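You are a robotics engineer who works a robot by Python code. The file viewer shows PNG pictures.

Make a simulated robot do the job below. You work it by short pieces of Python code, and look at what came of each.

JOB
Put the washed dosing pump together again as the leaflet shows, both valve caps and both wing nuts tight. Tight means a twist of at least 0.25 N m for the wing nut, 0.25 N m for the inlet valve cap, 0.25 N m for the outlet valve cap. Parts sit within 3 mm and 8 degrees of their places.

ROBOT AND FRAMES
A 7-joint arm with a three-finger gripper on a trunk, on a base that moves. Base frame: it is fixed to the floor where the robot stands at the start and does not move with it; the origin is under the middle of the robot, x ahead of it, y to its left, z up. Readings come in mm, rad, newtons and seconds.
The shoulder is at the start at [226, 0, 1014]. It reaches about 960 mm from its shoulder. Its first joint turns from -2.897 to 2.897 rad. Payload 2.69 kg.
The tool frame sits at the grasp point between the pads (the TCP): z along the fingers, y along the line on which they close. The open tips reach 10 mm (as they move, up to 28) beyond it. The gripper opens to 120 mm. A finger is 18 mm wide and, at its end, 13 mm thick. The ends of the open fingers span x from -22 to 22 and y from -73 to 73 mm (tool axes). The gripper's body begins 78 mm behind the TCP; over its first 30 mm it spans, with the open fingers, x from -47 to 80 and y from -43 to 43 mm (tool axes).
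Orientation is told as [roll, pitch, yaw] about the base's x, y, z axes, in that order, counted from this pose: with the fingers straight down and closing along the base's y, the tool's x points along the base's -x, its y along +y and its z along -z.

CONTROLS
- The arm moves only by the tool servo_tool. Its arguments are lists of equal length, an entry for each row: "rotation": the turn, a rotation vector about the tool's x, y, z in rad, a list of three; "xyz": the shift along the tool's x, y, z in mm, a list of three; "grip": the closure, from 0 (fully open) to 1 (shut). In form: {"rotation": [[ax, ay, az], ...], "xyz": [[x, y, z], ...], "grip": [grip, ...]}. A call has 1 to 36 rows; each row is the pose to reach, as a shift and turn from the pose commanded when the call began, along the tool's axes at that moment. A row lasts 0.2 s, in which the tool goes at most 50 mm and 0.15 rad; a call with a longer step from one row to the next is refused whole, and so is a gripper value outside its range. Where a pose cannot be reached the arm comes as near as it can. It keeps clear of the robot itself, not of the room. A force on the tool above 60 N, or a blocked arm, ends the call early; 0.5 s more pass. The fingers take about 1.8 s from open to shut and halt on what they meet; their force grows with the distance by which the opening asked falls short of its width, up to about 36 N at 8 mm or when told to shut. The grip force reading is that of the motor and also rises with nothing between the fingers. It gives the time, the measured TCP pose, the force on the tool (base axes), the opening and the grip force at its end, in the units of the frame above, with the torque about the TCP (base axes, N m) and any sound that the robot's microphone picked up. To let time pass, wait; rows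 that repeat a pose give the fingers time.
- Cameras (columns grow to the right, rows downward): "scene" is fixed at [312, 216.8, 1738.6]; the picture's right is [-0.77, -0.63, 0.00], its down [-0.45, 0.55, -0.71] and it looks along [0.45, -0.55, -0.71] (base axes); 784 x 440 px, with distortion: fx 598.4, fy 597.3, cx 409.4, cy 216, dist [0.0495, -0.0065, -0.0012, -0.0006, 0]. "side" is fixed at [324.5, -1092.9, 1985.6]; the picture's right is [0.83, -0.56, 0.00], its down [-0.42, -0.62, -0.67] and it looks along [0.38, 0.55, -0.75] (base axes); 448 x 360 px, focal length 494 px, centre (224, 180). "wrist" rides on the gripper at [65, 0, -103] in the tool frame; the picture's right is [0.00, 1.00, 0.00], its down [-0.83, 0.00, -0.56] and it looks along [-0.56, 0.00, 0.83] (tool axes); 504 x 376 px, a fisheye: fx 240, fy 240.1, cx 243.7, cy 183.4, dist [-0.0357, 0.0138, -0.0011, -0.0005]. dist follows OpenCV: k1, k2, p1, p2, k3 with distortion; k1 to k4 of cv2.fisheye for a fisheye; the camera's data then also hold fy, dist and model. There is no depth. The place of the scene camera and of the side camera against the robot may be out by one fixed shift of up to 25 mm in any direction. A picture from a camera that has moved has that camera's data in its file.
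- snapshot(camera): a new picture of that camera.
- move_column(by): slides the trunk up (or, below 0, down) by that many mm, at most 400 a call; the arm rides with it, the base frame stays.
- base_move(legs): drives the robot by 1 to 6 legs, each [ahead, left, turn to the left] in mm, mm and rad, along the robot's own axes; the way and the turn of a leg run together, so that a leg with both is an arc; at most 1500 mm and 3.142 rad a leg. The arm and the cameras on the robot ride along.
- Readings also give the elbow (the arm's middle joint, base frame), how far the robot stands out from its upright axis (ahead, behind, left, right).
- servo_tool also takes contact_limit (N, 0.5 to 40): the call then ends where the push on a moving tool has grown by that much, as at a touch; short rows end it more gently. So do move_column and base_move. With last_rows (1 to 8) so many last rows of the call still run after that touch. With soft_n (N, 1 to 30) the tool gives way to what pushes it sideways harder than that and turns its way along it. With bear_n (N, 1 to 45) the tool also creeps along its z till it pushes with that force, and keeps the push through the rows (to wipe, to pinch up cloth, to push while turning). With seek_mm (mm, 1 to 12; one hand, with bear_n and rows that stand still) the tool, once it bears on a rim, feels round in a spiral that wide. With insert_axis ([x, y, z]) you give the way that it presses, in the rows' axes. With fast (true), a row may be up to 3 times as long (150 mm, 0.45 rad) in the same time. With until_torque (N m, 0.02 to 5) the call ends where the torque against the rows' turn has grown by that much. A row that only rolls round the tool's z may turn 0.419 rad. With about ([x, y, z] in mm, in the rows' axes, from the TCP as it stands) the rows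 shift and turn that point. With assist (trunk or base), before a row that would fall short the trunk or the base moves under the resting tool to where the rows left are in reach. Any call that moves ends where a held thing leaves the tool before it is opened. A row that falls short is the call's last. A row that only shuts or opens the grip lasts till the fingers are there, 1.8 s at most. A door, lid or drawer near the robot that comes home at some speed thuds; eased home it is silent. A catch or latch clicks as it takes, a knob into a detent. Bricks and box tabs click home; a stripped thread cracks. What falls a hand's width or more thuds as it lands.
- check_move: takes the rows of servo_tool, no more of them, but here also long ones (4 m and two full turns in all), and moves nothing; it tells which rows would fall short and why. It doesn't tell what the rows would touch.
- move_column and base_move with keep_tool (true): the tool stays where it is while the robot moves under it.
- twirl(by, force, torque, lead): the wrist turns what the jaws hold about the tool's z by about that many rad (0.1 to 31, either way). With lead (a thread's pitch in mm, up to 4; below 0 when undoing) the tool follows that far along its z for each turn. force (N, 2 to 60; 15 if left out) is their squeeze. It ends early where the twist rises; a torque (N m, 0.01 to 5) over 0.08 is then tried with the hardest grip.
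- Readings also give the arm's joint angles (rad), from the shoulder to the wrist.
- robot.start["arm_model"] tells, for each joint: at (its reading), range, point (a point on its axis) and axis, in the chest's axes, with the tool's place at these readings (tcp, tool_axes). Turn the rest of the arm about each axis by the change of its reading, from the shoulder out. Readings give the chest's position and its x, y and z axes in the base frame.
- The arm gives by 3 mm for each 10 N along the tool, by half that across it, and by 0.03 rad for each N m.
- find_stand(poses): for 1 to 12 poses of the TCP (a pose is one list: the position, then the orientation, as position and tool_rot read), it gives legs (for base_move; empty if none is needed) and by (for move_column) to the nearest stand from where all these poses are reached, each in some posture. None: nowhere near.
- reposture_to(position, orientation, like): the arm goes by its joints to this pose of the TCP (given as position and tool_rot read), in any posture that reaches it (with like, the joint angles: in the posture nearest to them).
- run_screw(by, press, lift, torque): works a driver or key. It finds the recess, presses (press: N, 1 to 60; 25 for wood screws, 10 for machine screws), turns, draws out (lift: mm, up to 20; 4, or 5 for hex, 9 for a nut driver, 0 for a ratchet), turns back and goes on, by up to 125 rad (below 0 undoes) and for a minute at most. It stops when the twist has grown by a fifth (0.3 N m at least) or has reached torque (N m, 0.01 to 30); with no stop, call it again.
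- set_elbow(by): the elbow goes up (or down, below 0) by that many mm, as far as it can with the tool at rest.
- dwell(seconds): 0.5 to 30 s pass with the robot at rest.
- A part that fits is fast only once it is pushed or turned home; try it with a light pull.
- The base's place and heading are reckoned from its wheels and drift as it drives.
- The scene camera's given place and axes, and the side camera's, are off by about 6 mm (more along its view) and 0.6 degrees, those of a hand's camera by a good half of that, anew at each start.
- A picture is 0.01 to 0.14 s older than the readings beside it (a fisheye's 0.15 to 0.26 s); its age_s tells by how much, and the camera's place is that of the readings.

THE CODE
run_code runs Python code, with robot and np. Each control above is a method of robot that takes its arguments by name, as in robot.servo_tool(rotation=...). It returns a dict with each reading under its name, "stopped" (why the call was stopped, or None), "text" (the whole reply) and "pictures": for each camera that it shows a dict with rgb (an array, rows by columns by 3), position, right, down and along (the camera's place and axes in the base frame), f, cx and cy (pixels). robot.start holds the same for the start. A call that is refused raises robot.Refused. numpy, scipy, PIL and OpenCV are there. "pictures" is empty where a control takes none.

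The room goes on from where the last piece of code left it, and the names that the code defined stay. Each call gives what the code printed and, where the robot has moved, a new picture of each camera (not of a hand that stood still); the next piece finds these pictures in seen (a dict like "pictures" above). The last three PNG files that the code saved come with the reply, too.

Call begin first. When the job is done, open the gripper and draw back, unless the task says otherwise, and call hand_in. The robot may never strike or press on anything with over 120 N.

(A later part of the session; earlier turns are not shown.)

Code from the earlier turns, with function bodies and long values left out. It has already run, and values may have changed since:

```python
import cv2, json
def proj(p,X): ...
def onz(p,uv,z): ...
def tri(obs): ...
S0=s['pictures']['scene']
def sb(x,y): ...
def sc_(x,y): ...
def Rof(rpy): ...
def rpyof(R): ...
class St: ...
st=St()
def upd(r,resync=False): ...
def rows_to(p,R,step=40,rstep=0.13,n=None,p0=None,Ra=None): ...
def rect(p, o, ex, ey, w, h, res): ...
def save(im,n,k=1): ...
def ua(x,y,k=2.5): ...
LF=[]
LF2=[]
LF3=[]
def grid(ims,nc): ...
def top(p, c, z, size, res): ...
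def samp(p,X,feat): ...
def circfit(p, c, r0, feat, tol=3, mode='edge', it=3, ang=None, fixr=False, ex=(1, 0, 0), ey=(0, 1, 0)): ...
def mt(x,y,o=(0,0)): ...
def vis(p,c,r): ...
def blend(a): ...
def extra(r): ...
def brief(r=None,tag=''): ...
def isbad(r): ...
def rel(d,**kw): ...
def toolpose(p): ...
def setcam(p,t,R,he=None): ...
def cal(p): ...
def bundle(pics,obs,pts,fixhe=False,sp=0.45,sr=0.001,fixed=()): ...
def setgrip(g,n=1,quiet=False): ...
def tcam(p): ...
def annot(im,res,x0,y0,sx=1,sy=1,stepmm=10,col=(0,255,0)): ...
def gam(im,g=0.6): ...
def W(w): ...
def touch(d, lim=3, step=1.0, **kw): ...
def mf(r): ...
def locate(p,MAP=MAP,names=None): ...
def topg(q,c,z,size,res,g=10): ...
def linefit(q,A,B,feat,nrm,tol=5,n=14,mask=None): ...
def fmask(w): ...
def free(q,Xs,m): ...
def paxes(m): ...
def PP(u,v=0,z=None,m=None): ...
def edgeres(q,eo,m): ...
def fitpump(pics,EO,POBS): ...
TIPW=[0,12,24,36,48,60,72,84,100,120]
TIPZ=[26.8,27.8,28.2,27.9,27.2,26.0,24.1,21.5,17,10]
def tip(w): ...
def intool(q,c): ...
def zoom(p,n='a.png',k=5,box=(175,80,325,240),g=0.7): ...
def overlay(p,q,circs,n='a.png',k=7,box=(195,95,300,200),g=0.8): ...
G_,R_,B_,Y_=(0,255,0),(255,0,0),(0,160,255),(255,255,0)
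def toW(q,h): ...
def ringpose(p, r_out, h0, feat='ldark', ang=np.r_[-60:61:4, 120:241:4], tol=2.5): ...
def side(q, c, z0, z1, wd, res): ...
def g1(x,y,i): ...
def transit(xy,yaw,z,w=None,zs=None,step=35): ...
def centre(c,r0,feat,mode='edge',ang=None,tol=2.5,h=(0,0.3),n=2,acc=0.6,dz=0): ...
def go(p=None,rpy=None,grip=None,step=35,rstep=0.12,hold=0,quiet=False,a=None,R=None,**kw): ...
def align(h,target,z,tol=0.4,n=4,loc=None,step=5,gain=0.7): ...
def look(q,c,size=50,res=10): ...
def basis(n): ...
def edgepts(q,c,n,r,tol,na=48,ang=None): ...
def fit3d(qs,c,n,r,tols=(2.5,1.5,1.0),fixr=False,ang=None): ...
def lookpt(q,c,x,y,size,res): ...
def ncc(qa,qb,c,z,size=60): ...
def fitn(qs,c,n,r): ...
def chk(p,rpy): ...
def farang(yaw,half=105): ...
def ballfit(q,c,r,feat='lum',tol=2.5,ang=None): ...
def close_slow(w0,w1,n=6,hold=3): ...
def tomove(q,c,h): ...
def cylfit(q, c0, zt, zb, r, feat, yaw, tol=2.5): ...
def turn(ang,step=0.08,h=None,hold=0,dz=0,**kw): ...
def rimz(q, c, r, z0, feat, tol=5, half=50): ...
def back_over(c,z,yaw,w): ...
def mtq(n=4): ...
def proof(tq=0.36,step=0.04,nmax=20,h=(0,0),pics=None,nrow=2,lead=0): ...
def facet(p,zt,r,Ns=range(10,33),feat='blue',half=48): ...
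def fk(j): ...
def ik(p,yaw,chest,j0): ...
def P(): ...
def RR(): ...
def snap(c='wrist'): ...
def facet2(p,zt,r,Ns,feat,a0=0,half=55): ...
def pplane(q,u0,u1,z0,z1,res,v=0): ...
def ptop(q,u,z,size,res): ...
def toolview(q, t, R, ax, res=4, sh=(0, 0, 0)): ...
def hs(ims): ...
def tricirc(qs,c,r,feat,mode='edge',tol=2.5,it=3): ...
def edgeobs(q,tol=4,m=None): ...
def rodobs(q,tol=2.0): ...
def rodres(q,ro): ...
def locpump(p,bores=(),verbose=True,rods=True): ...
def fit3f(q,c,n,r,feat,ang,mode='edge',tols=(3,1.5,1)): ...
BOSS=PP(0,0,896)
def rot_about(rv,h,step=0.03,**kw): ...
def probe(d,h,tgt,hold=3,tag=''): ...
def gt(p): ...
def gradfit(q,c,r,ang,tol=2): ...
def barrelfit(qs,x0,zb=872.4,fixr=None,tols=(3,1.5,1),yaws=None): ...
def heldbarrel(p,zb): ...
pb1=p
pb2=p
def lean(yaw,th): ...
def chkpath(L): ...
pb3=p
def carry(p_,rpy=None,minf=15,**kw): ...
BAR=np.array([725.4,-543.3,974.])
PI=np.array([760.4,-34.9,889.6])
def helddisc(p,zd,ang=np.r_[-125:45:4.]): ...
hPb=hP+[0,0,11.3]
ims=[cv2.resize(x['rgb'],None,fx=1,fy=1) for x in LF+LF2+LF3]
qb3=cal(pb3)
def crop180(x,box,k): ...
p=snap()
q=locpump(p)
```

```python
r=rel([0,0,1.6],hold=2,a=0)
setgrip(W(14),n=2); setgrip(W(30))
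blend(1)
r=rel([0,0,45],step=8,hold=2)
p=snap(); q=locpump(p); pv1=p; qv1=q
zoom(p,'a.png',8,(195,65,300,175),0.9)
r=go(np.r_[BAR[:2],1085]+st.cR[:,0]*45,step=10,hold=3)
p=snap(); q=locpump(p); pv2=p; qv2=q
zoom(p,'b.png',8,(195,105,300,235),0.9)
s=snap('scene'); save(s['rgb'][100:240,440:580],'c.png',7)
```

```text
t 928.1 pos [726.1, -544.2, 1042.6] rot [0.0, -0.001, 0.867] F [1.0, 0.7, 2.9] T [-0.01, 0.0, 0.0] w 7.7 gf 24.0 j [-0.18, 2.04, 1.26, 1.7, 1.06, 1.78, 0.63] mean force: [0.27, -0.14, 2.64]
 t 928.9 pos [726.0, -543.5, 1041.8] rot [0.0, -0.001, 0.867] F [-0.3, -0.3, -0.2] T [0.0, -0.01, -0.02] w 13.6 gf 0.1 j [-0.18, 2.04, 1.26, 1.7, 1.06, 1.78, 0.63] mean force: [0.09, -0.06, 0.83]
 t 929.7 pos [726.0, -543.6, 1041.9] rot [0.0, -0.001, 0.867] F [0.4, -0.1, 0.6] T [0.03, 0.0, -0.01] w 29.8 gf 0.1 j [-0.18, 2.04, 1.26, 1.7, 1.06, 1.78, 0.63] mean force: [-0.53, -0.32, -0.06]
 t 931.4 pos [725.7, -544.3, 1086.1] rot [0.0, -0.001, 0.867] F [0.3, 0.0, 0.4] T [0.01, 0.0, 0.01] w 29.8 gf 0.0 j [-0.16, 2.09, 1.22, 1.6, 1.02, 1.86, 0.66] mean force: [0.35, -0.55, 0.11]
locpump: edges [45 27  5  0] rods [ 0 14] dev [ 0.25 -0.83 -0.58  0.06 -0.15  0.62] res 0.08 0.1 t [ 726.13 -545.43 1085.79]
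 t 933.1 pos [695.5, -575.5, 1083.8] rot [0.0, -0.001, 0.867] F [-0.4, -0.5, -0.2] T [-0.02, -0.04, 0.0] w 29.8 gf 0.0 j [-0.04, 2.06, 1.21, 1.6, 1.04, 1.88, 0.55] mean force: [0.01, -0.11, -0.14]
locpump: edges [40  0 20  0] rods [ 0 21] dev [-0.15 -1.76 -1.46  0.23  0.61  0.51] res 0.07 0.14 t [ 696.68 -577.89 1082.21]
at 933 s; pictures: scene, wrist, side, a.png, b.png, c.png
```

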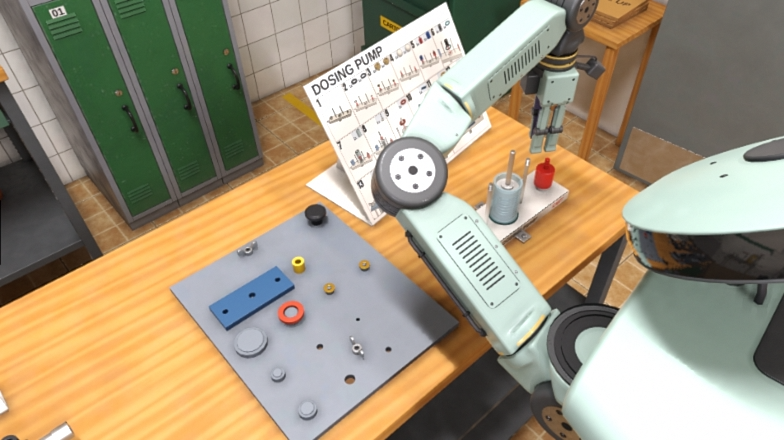

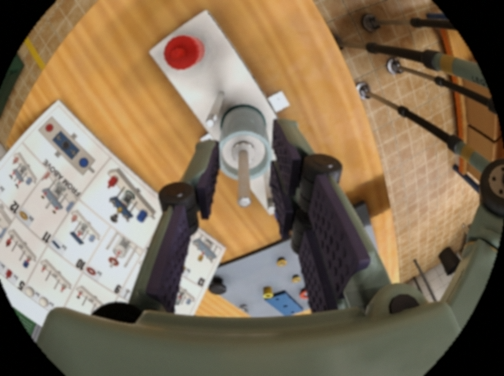

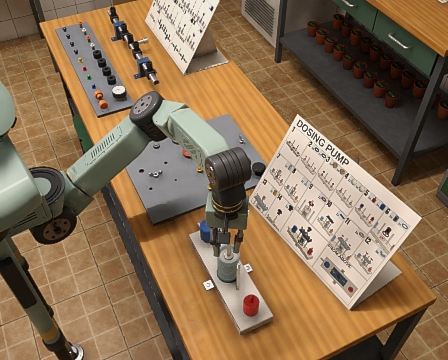

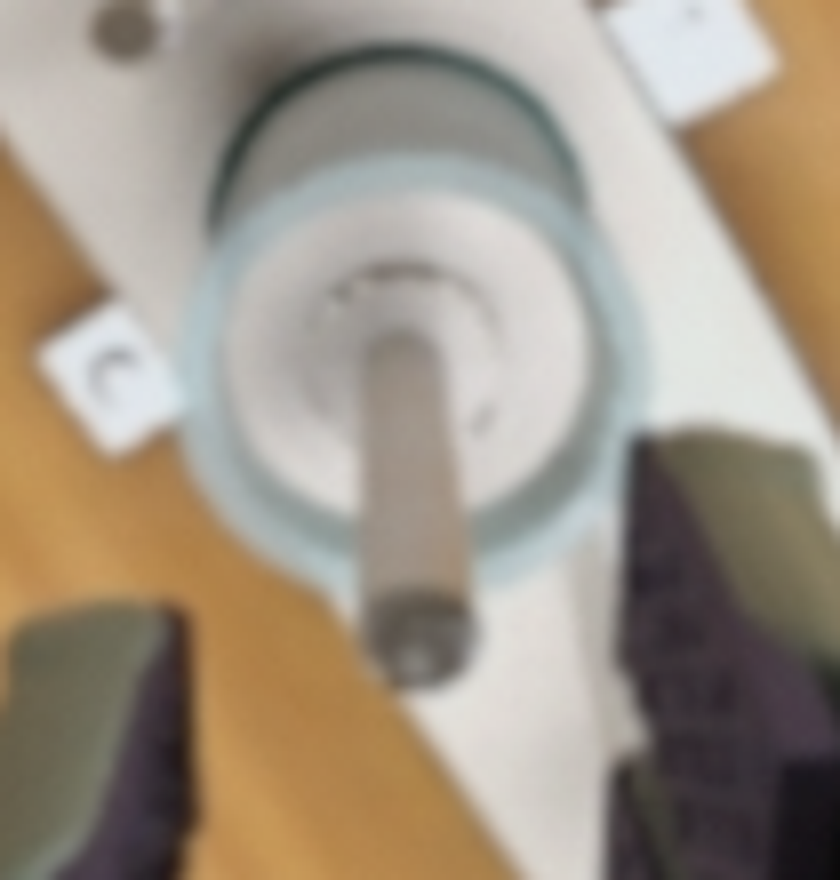

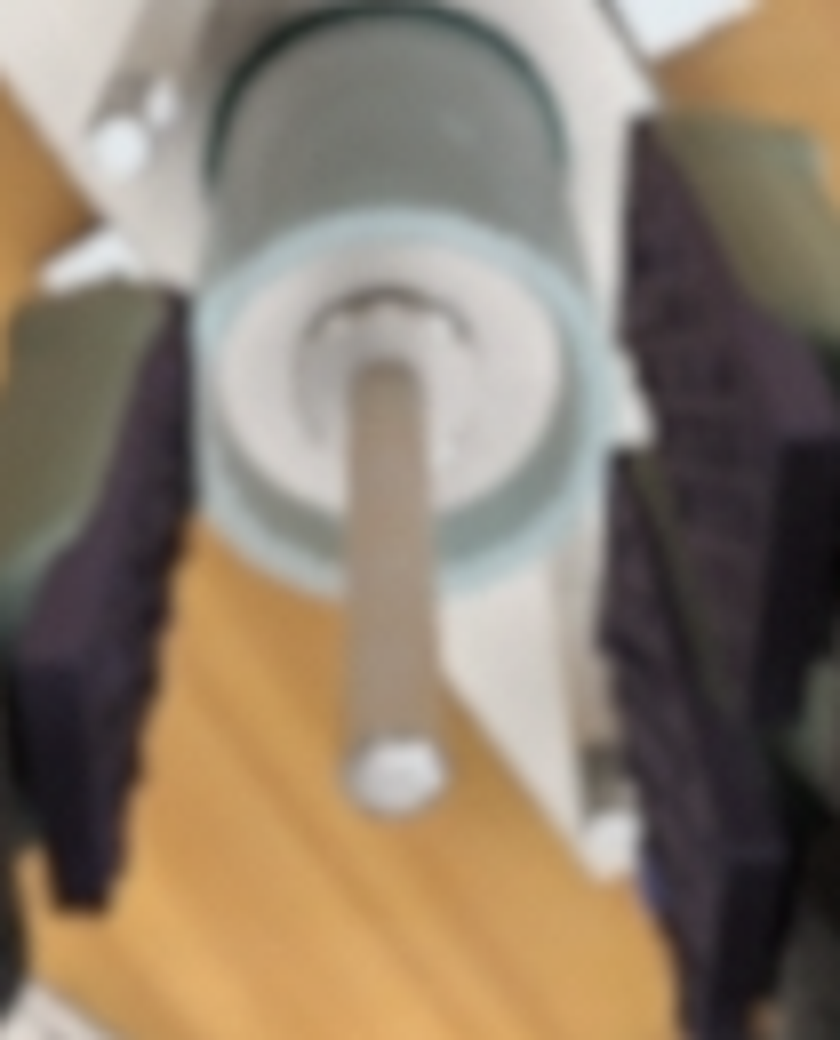

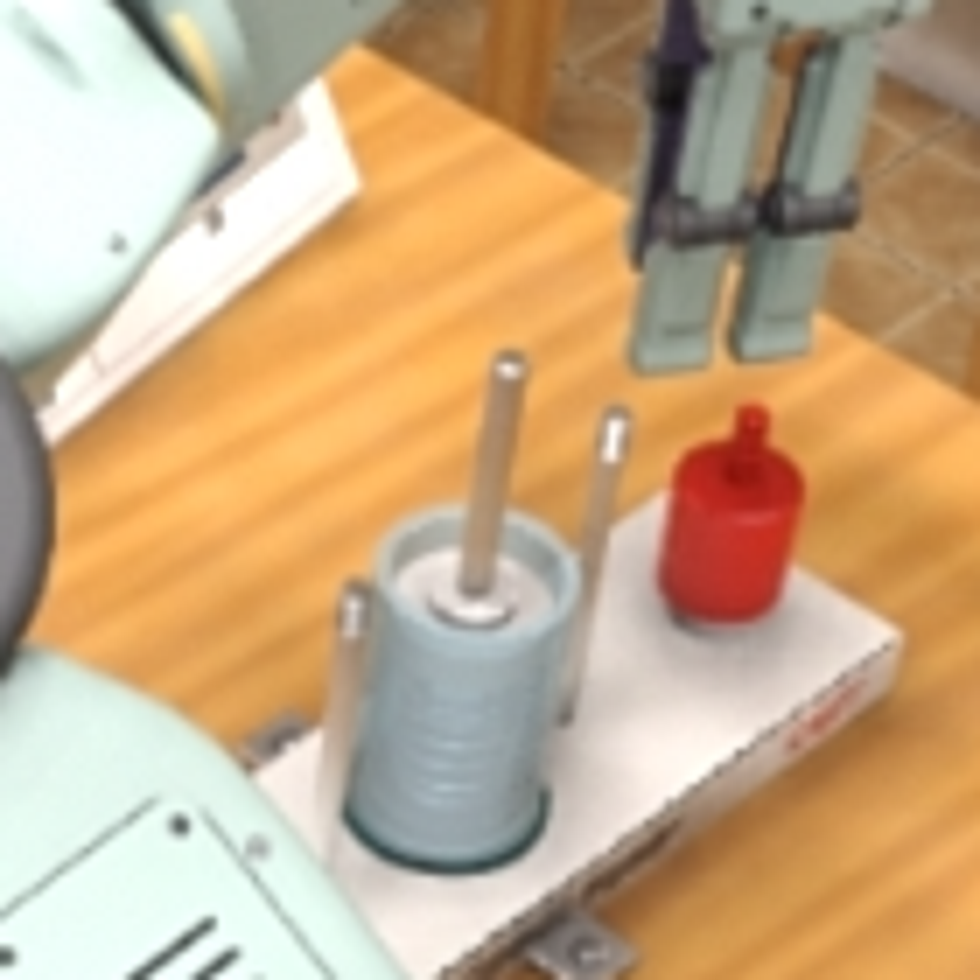

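```python
u1=np.array([195+420/8-.5,65+648/8-.5]); u2=np.array([195+396/8-.5,105+778/8-.5])
print('rod top',tri([(qv1,u1),(qv2,u2)]), onz(qv1,u1,1044), onz(qv2,u2,1044))
for qq in (qv1,qv2):
    x,e=barrelfit([qq],[BOSS[0],BOSS[1],974,27.5],zb=887.5,fixr=27.5); print('barrel',x,e)
    for z in (958,960,962):
        print(z,circfit(qq,[725.5,-543.5,z],22.2,'lum',tol=2,ang=np.degrees(0.87)+np.r_[-105:-17:3.,17:105:3.]))
im1=overlay(pv1,qv1,[([725.5,-543.5,960],22.2,G_),([725.5,-543.5,964],11,R_),([725.5,-543.5,1043.5],4.75,B_),(BAR,27.5,Y_)],None,k=7,box=(195,65,300,195))
im2=overlay(pv2,qv2,[([725.5,-543.5,960],22.2,G_),([725.5,-543.5,964],11,R_),([725.5,-543.5,1043.5],4.75,B_),(BAR,27.5,Y_)],None,k=7,box=(195,105,300,235))
save(np.hstack([im1,im2]),'a.png')
save(side(qb3,[874.8,-114.2],860,900,70,12),'b.png')
save(np.hstack([side(qb3,[851.2,-273.7],860,900,40,12),side(qb3,[1005,-304.5],860,910,60,9.6)]),'c.png')
```

```text
rod top (array([ 726.49, -542.34, 1042.31]), [0.3, 0.3]) [ 725.88 -542.83 1044.  ] [ 725.78 -543.49 1044.  ]
barrel [ 725.49 -543.39  972.96   27.5 ] 0.16
958 (array([ 726.07, -542.71,  958.  ]), np.float64(21.919043024003887), 0.0932845662508992)
960 (array([ 725.73, -543.17,  960.  ]), np.float64(21.718422327366003), 0.10400207972708131)
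962 (array([ 725.38, -543.62,  962.  ]), np.float64(21.5255474008751), 0.1040020652654885)
barrel [ 725.91 -543.61  972.74   27.5 ] 0.13
958 (array([ 726.76, -542.97,  958.  ]), np.float64(22.19657216838812), 0.09130080705130617)
960 (array([ 726.14, -543.71,  960.  ]), np.float64(21.992682796097938), 0.09838807270382866)
962 (array([ 725.5 , -544.48,  962.  ]), np.float64(21.808794575614012), 0.09991160693586743)
at 933 s; pictures: a.png, b.png, c.png
```

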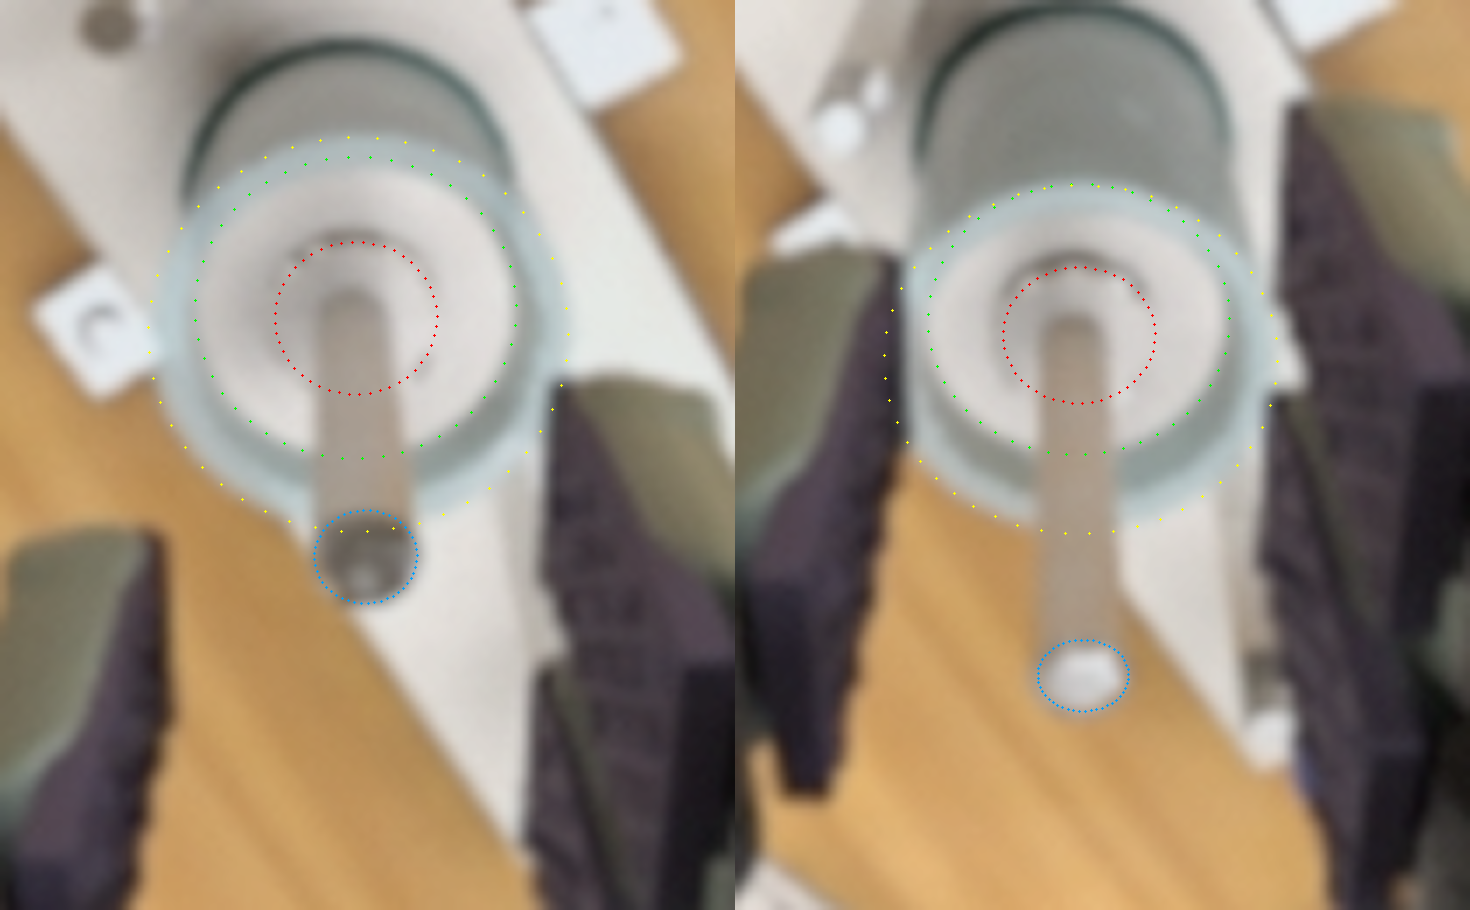

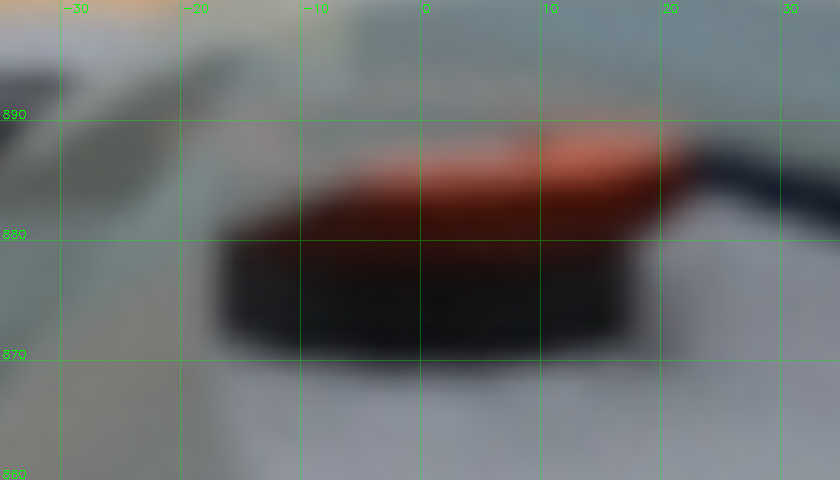

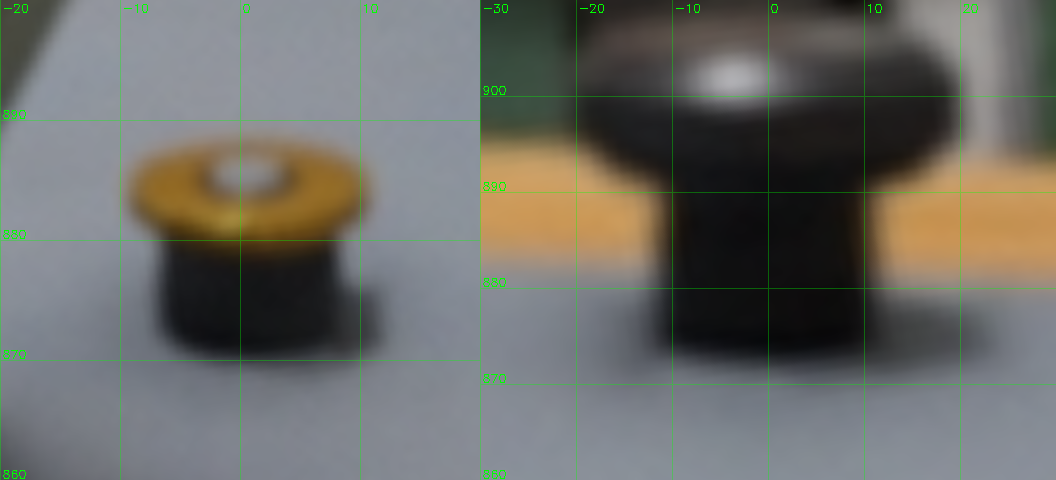

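```python
ROD=np.array([725.9,-543.2,1043.5]); BAR=np.array([725.5,-543.4,973.3])
r=go([st.cp[0],st.cp[1],1095],step=15,quiet=True)
r=go([760,-480,1095],step=25,quiet=True); assert not isbad(r)
r=go([830,-280,1040],step=35,quiet=True,grip=W(54)); assert not isbad(r)
r=go([874.8,-114.2,985],step=35,quiet=True); assert not isbad(r)
r=go([874.8,-114.2,930],step=15,hold=3); assert not isbad(r)
RG=np.array([874.8,-114.2,887.5])
p=snap(); q=cal(p)
for z in (886,887.5,889):
    print(circfit(q,[RG[0],RG[1],z],22.3,'red',tol=4,ang=farang(0.87,80)), circfit(q,[RG[0],RG[1],z],12,'red',tol=4,mode='inner'))
zoom(p,'a.png',8,(190,85,305,200),0.9)
```

```text
t 940.1 pos [873.4, -114.3, 929.8] rot [0.0, 0.002, 0.868] F [0.3, 0.0, -0.3] T [-0.02, 0.0, 0.0] w 53.9 gf 0.1 j [-1.15, 1.81, 1.36, 1.79, 1.29, 1.71, 1.59] mean force: [-0.2, -0.18, 0.16]
(array([ 875.54, -114.49,  886.  ]), np.float64(22.309021114998956), 0.0877332197797216) (array([ 875.35, -114.36,  886.  ]), np.float64(12.427146931415523), 0.09850954292162228)
(array([ 875.11, -114.97,  887.5 ]), np.float64(22.04480621666029), 0.0976012684708607) (array([ 874.92, -114.88,  887.5 ]), np.float64(12.298111816459551), 0.09312626734073692)
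(array([ 874.66, -115.52,  889.  ]), np.float64(21.84503565932378), 0.09212239725015792) (array([ 874.48, -115.39,  889.  ]), np.float64(12.170463604436359), 0.09518187608571882)
at 940 s; pictures: scene, wrist, side, a.png
```

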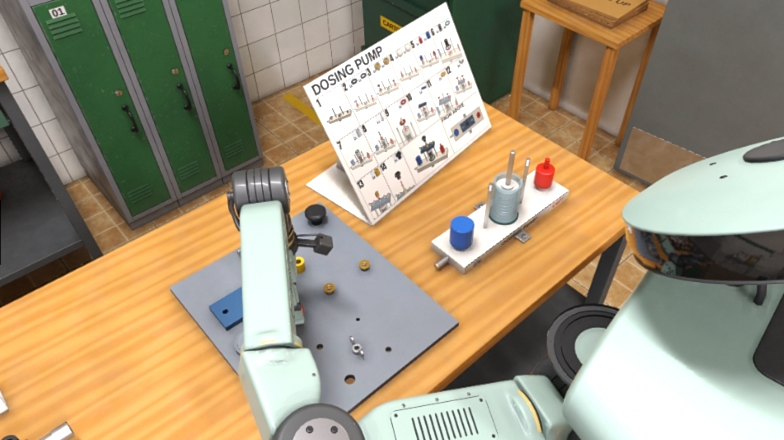

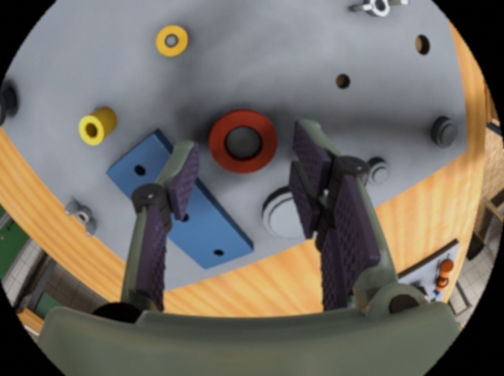

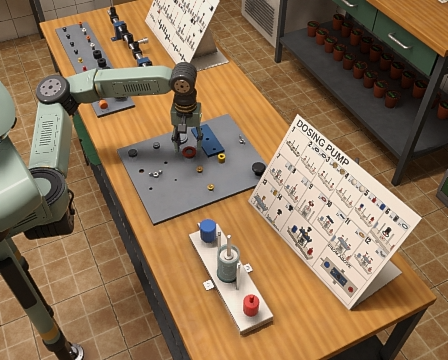

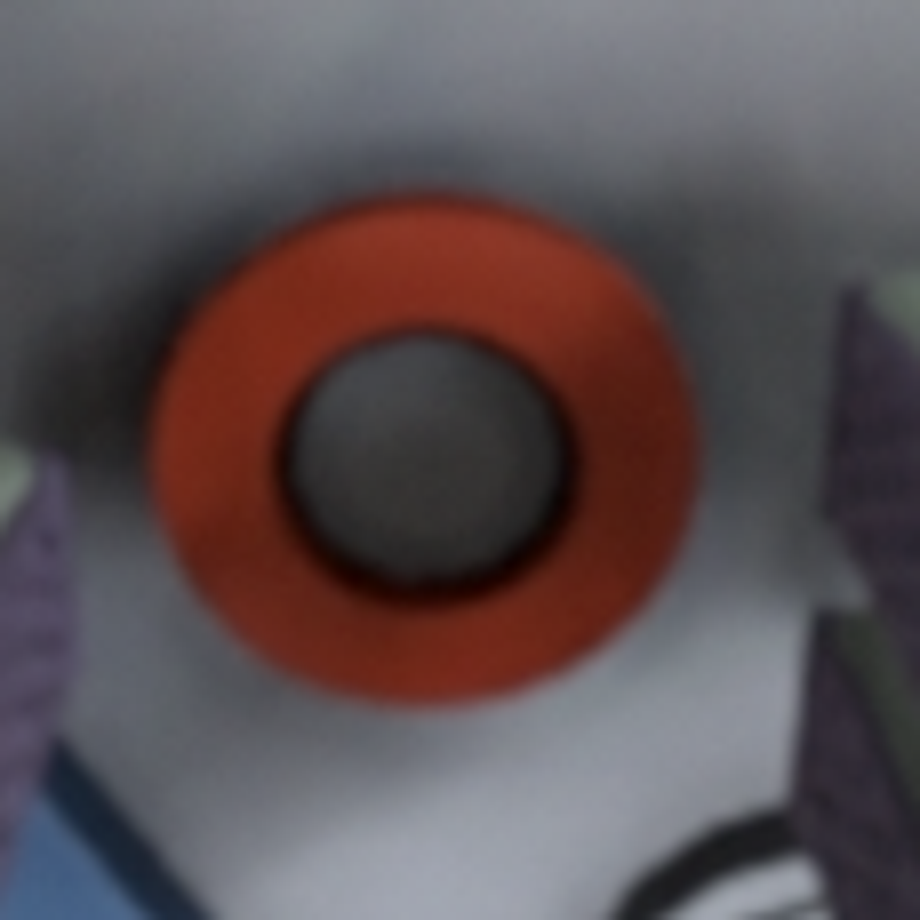

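```python
RG=np.array([875.2,-114.8,887.2])
p,q,cc=centre(RG,22.2,'red',ang=farang(0.87,80),h=(0,0.5),n=1,acc=0.7)
setgrip(W(30),quiet=True)
r=rel([0,0,-9],step=4,quiet=True)
r=touch([0,0,-10],lim=1.5,step=0.8)
zt0=P()[2]; print('tips on ring top at TCP z',zt0)
r=rel([0,0,4],hold=1,a=0,quiet=True)
setgrip(W(52))
print(TIPW,TIPZ)
p=snap(); q=cal(p); cc,rr,e=circfit(q,RG,22.2,'red',tol=2.5,ang=farang(0.87,70)); print(cc,rr,intool(q,cc))
zoom(p,'a.png',8,(190,95,305,210),0.9)
```

```text
part [ 875.13 -114.9   887.2 ] 22.14 0.09 in tool [-0.63 -0.95 42.29]
  part [ 875.05 -114.97  887.2 ] 22.18 0.1 in tool [ 0.11  0.17 42.78]
 t 944.9 pos [876.0, -113.6, 916.6] rot [0.0, 0.002, 0.868] F [0.0, -0.4, -0.6] T [0.04, -0.01, -0.01] w 29.5 gf 0.1 j [-1.15, 1.79, 1.39, 1.8, 1.31, 1.7, 1.59] stopped in row 9: the force on the tool changed by as much as was asked; the commanded pose now lies on the row's line, as far along as the tool got
tips on ring top at TCP z 916.6
 t 946.1 pos [874.1, -114.0, 919.7] rot [0.0, 0.002, 0.868] F [-0.7, 0.3, 0.4] T [0.01, 0.03, -0.01] w 51.5 gf 0.0 j [-1.15, 1.8, 1.38, 1.8, 1.3, 1.7, 1.59] mean force: [0.07, 0.04, 0.4]
[0, 12, 24, 36, 48, 60, 72, 84, 100, 120] [26.8, 27.8, 28.2, 27.9, 27.2, 26.0, 24.1, 21.5, 17, 10]
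[ 874.2  -114.06  887.2 ] 21.892281901368904 [ 0.04  0.82 33.02]
at 946 s; pictures: scene, wrist, side, a.png
```

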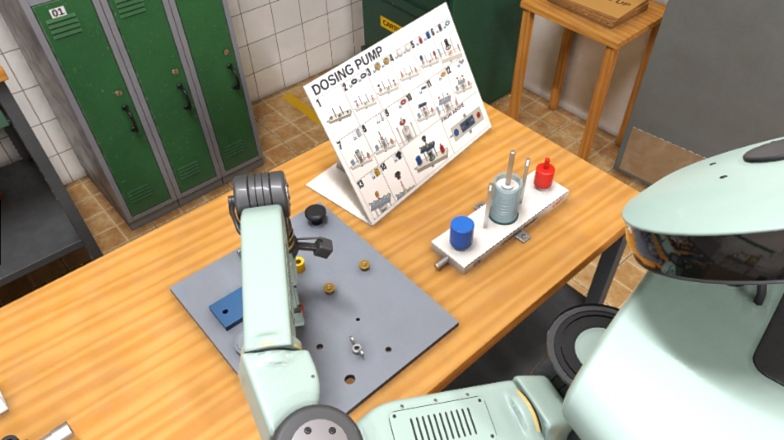

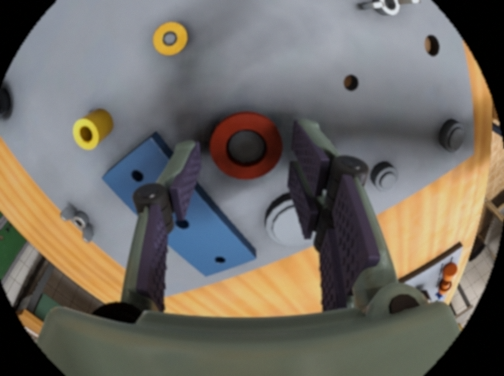

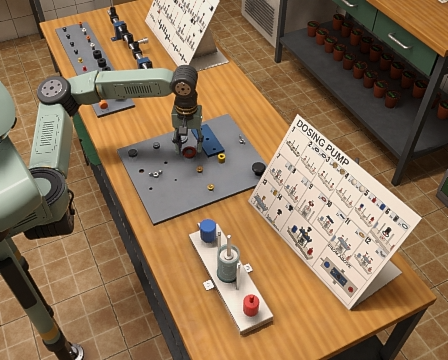

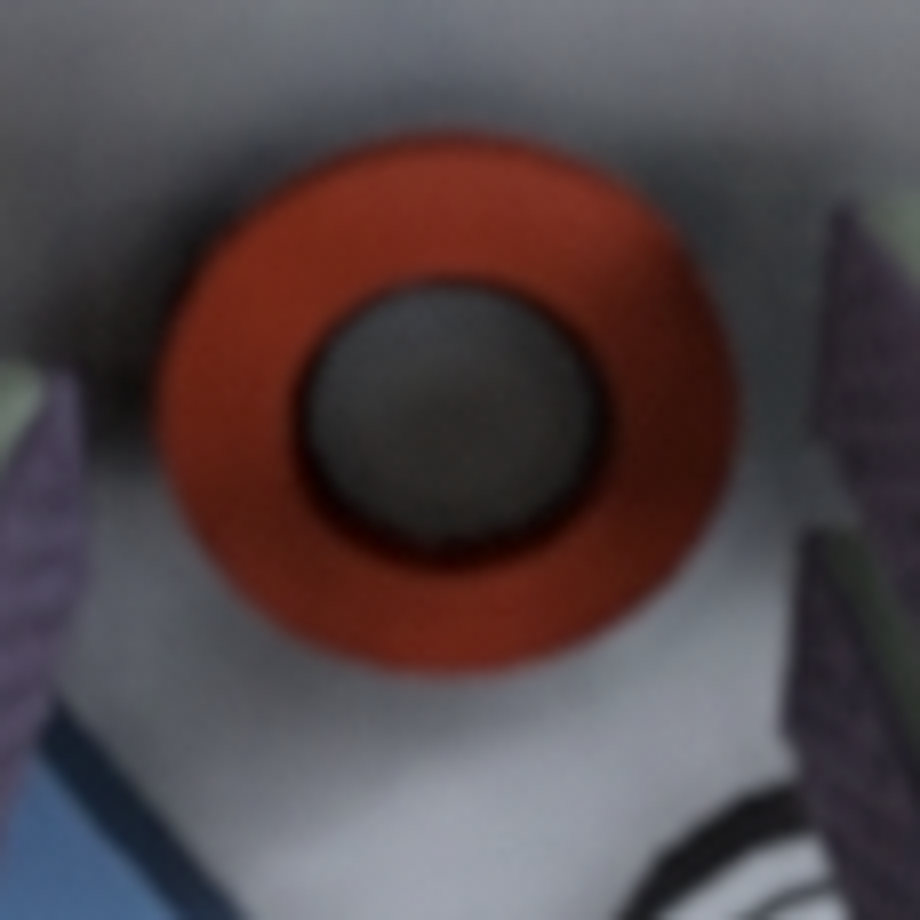

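```python
RG[2]=888.3
r=go([st.cp[0],st.cp[1],912.6],step=3,hold=3,a=0)
p=snap(); q=cal(p); cc,rr,e=circfit(q,RG,22.2,'red',tol=2.5,ang=farang(0.87,70)); print(cc,rr,intool(q,cc),q['t'])
zoom(p,'a.png',8,(190,95,305,210),0.9)
```

```text
t 947.4 pos [875.7, -113.9, 911.3] rot [0.0, 0.002, 0.868] F [0.1, -0.5, 0.3] T [0.01, 0.0, -0.04] w 51.5 gf 0.1 j [-1.15, 1.79, 1.39, 1.81, 1.32, 1.69, 1.58] mean force: [0.02, 0.1, -0.07]
[ 874.62 -114.14  888.3 ] 21.877526100506937 [ 0.78  1.2  23.7 ] [ 876.08 -114.3   912.  ]
at 947 s; pictures: scene, wrist, side, a.png
```

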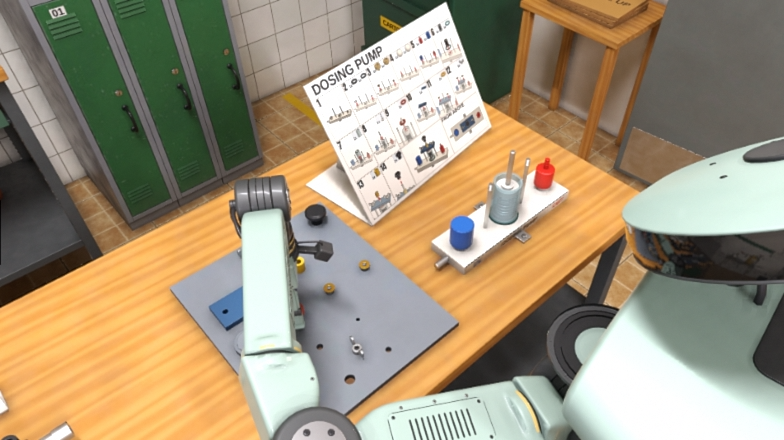

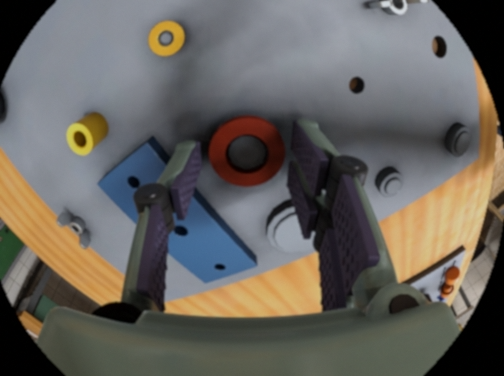

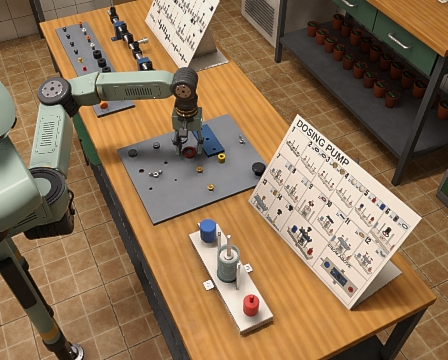

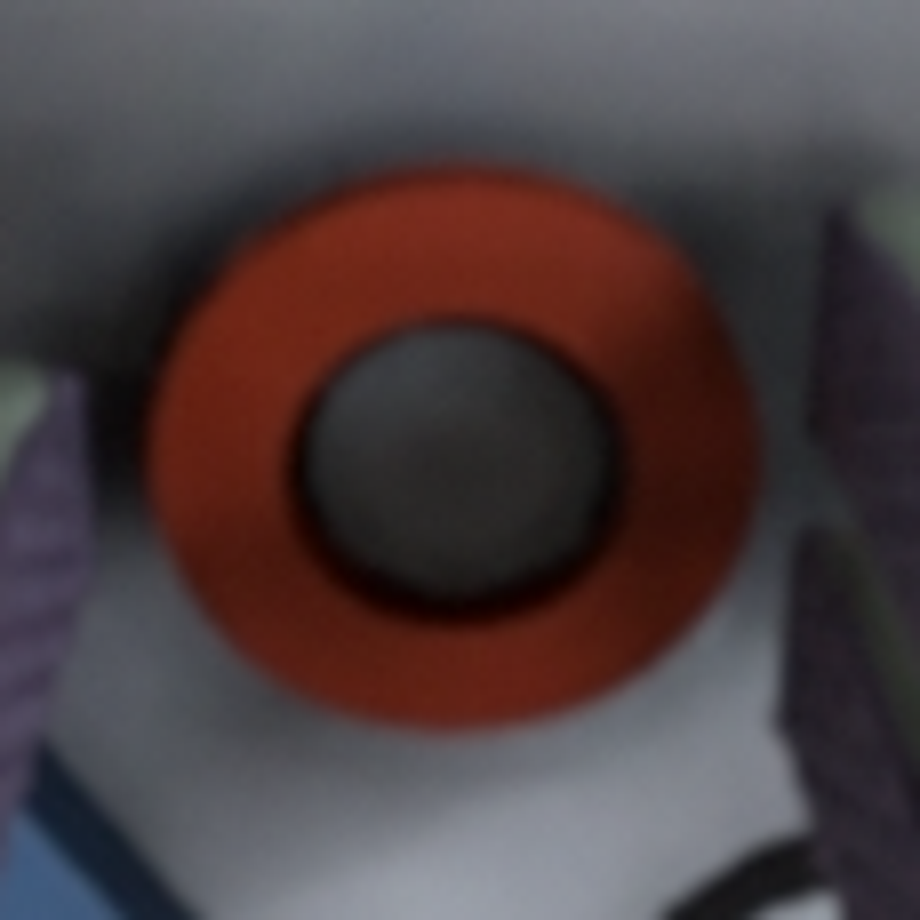

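```python
setgrip(W(46)); setgrip(W(40),n=2)
def heldring(p,z=23.7):
    tq=tcam(p); a=circfit(tq,[0.3,0.8,z],12.2,'red',tol=2.5,mode='inner'); b=fit3f(tq,[a[0][0],a[0][1],z],[0,0,1],21.95,'red',np.r_[-55:56:4.,130:231:4.]); print('ring hole',a,'outer',b); return a[0]
p=snap(); heldring(p)
r=rel([0,0,12],step=3,hold=2)
p=snap(); hR=heldring(p)
zoom(p,'a.png',8,(190,95,305,210),0.9)
s2=snap('side'); save(s2['rgb'][110:180,155:225],'b.png',10)
```

```text
t 948.0 pos [876.0, -113.6, 911.4] rot [0.0, 0.002, 0.868] F [-0.8, -0.4, 1.0] T [-0.02, -0.04, -0.04] w 45.8 gf 0.1 j [-1.15, 1.79, 1.39, 1.8, 1.32, 1.69, 1.58] mean force: [0.12, -0.06, 0.04]
 t 949.0 pos [876.0, -113.5, 911.5] rot [0.0, 0.002, 0.868] F [0.4, 0.1, -0.3] T [0.03, 0.02, 0.0] w 43.2 gf 10.8 j [-1.15, 1.79, 1.39, 1.8, 1.32, 1.69, 1.58] mean force: [-0.33, 0.22, -0.01]
ring hole (array([ 1.35,  0.73, 23.7 ]), np.float64(12.367439257882912), 0.09735840221618286) outer (array([ 2.29,  0.95, 24.1 ]), array([-0.09, -0.06,  0.99]), np.float64(0.05864179216820631))
 t 950.5 pos [875.1, -113.5, 923.8] rot [0.0, 0.002, 0.868] F [0.3, 0.1, 0.5] T [-0.03, 0.01, 0.0] w 43.2 gf 10.4 j [-1.15, 1.8, 1.38, 1.79, 1.3, 1.7, 1.59] mean force: [-0.37, 0.02, -0.01]
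ring hole (array([ 1.36,  0.8 , 23.7 ]), np.float64(12.374645339559553), 0.10048807924564152) outer (array([ 2.2 ,  0.87, 24.86]), array([-0.11, -0.07,  0.99]), np.float64(0.08763992959207201))
at 951 s; pictures: scene, wrist, side, a.png, b.png
```

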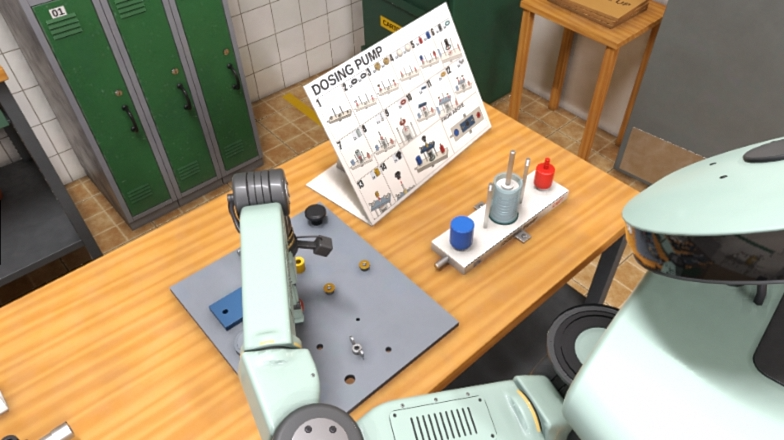

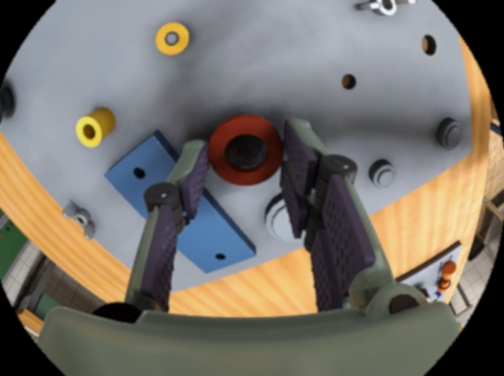

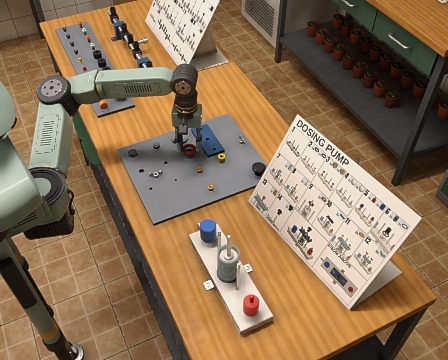

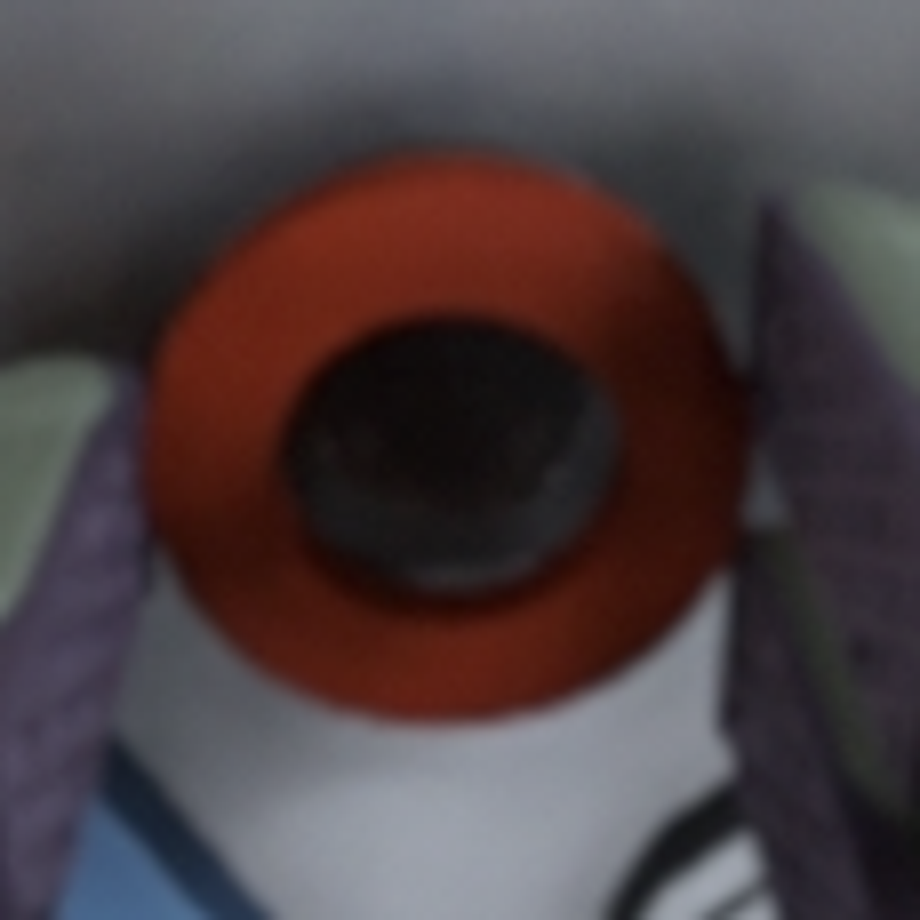

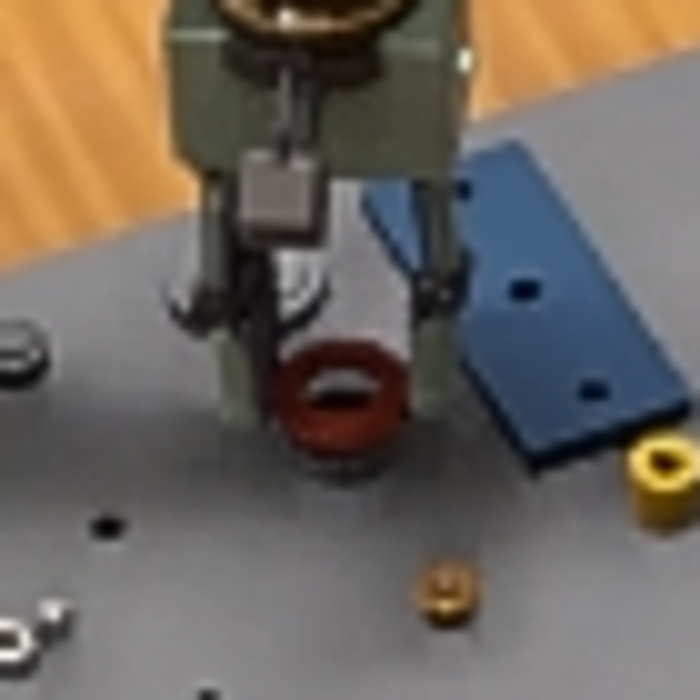

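```python
carry([860,-150,950],step=10,minf=6)
carry([815,-300,960],step=20,minf=6)
carry([822,-400,985],step=20,minf=6)
carry(PP(0,80,1000),step=20,minf=6)
carry(PP(0,75,1086),step=15,minf=6)
carry(PP(0,0,1086)-st.cR@np.array([1.35,0.8,0]),step=12,hold=3,minf=6)
p=snap(); q=locpump(p); hR=heldring(p); print(toW(q,hR)-ROD)
zoom(p,'a.png',8,(190,85,305,210),0.9)
s=snap('scene'); save(s['rgb'][100:240,440:580],'b.png',7)
```

```text
t 952.0 pos [859.5, -150.1, 949.8] rot [0.0, 0.002, 0.868] F [-0.6, -0.2, 0.4] T [0.01, 0.0, -0.04] w 43.2 gf 11.0 j [-1.12, 1.84, 1.32, 1.84, 1.24, 1.72, 1.49]
 t 954.0 pos [812.2, -301.6, 959.8] rot [0.0, 0.0, 0.868] F [0.1, -0.2, -0.7] T [-0.06, -0.02, -0.01] w 43.2 gf 10.5 j [-0.87, 1.93, 1.3, 1.97, 1.13, 1.66, 1.1]
 t 955.6 pos [821.0, -399.9, 982.7] rot [0.002, 0.002, 0.868] F [-0.3, 0.5, -0.6] T [-0.06, -0.01, 0.02] w 43.2 gf 10.6 j [-0.58, 1.96, 1.32, 1.82, 1.13, 1.7, 0.97]
 t 957.6 pos [805.0, -553.0, 998.8] rot [0.002, 0.0, 0.868] F [-0.5, 0.6, 0.2] T [0.01, -0.04, -0.01] w 43.2 gf 11.3 j [-0.15, 2.01, 1.44, 1.53, 1.13, 1.71, 0.83]
 t 959.2 pos [799.2, -554.3, 1087.2] rot [0.0, 0.002, 0.868] F [0.9, -0.8, -1.0] T [0.01, 0.0, -0.04] w 43.2 gf 10.5 j [-0.09, 2.1, 1.35, 1.37, 1.08, 1.87, 0.87]
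 t 961.2 pos [726.1, -540.4, 1084.5] rot [0.0, 0.002, 0.868] F [0.0, -0.2, -0.1] T [0.02, 0.0, -0.01] w 43.2 gf 10.1 j [-0.16, 2.07, 1.2, 1.62, 1.03, 1.87, 0.65] mean force: [-0.3, 0.28, -0.11]
locpump: edges [46 26  4  0] rods [ 0 10] dev [-0.33 -0.25  0.04  0.09  0.19 -0.4 ] res 0.08 0.23 t [ 726.79 -541.89 1084.16]
ring hole (array([ 2.72, -0.67, 23.7 ]), np.float64(13.701534344447873), 0.48241629880459147) outer (array([-0.32,  1.3 , 31.31]), array([-0.3 , -0.03,  0.95]), np.float64(0.15094644638127974))
[-0.38 -1.22 16.96]
at 961 s; pictures: scene, wrist, side, a.png, b.png
```

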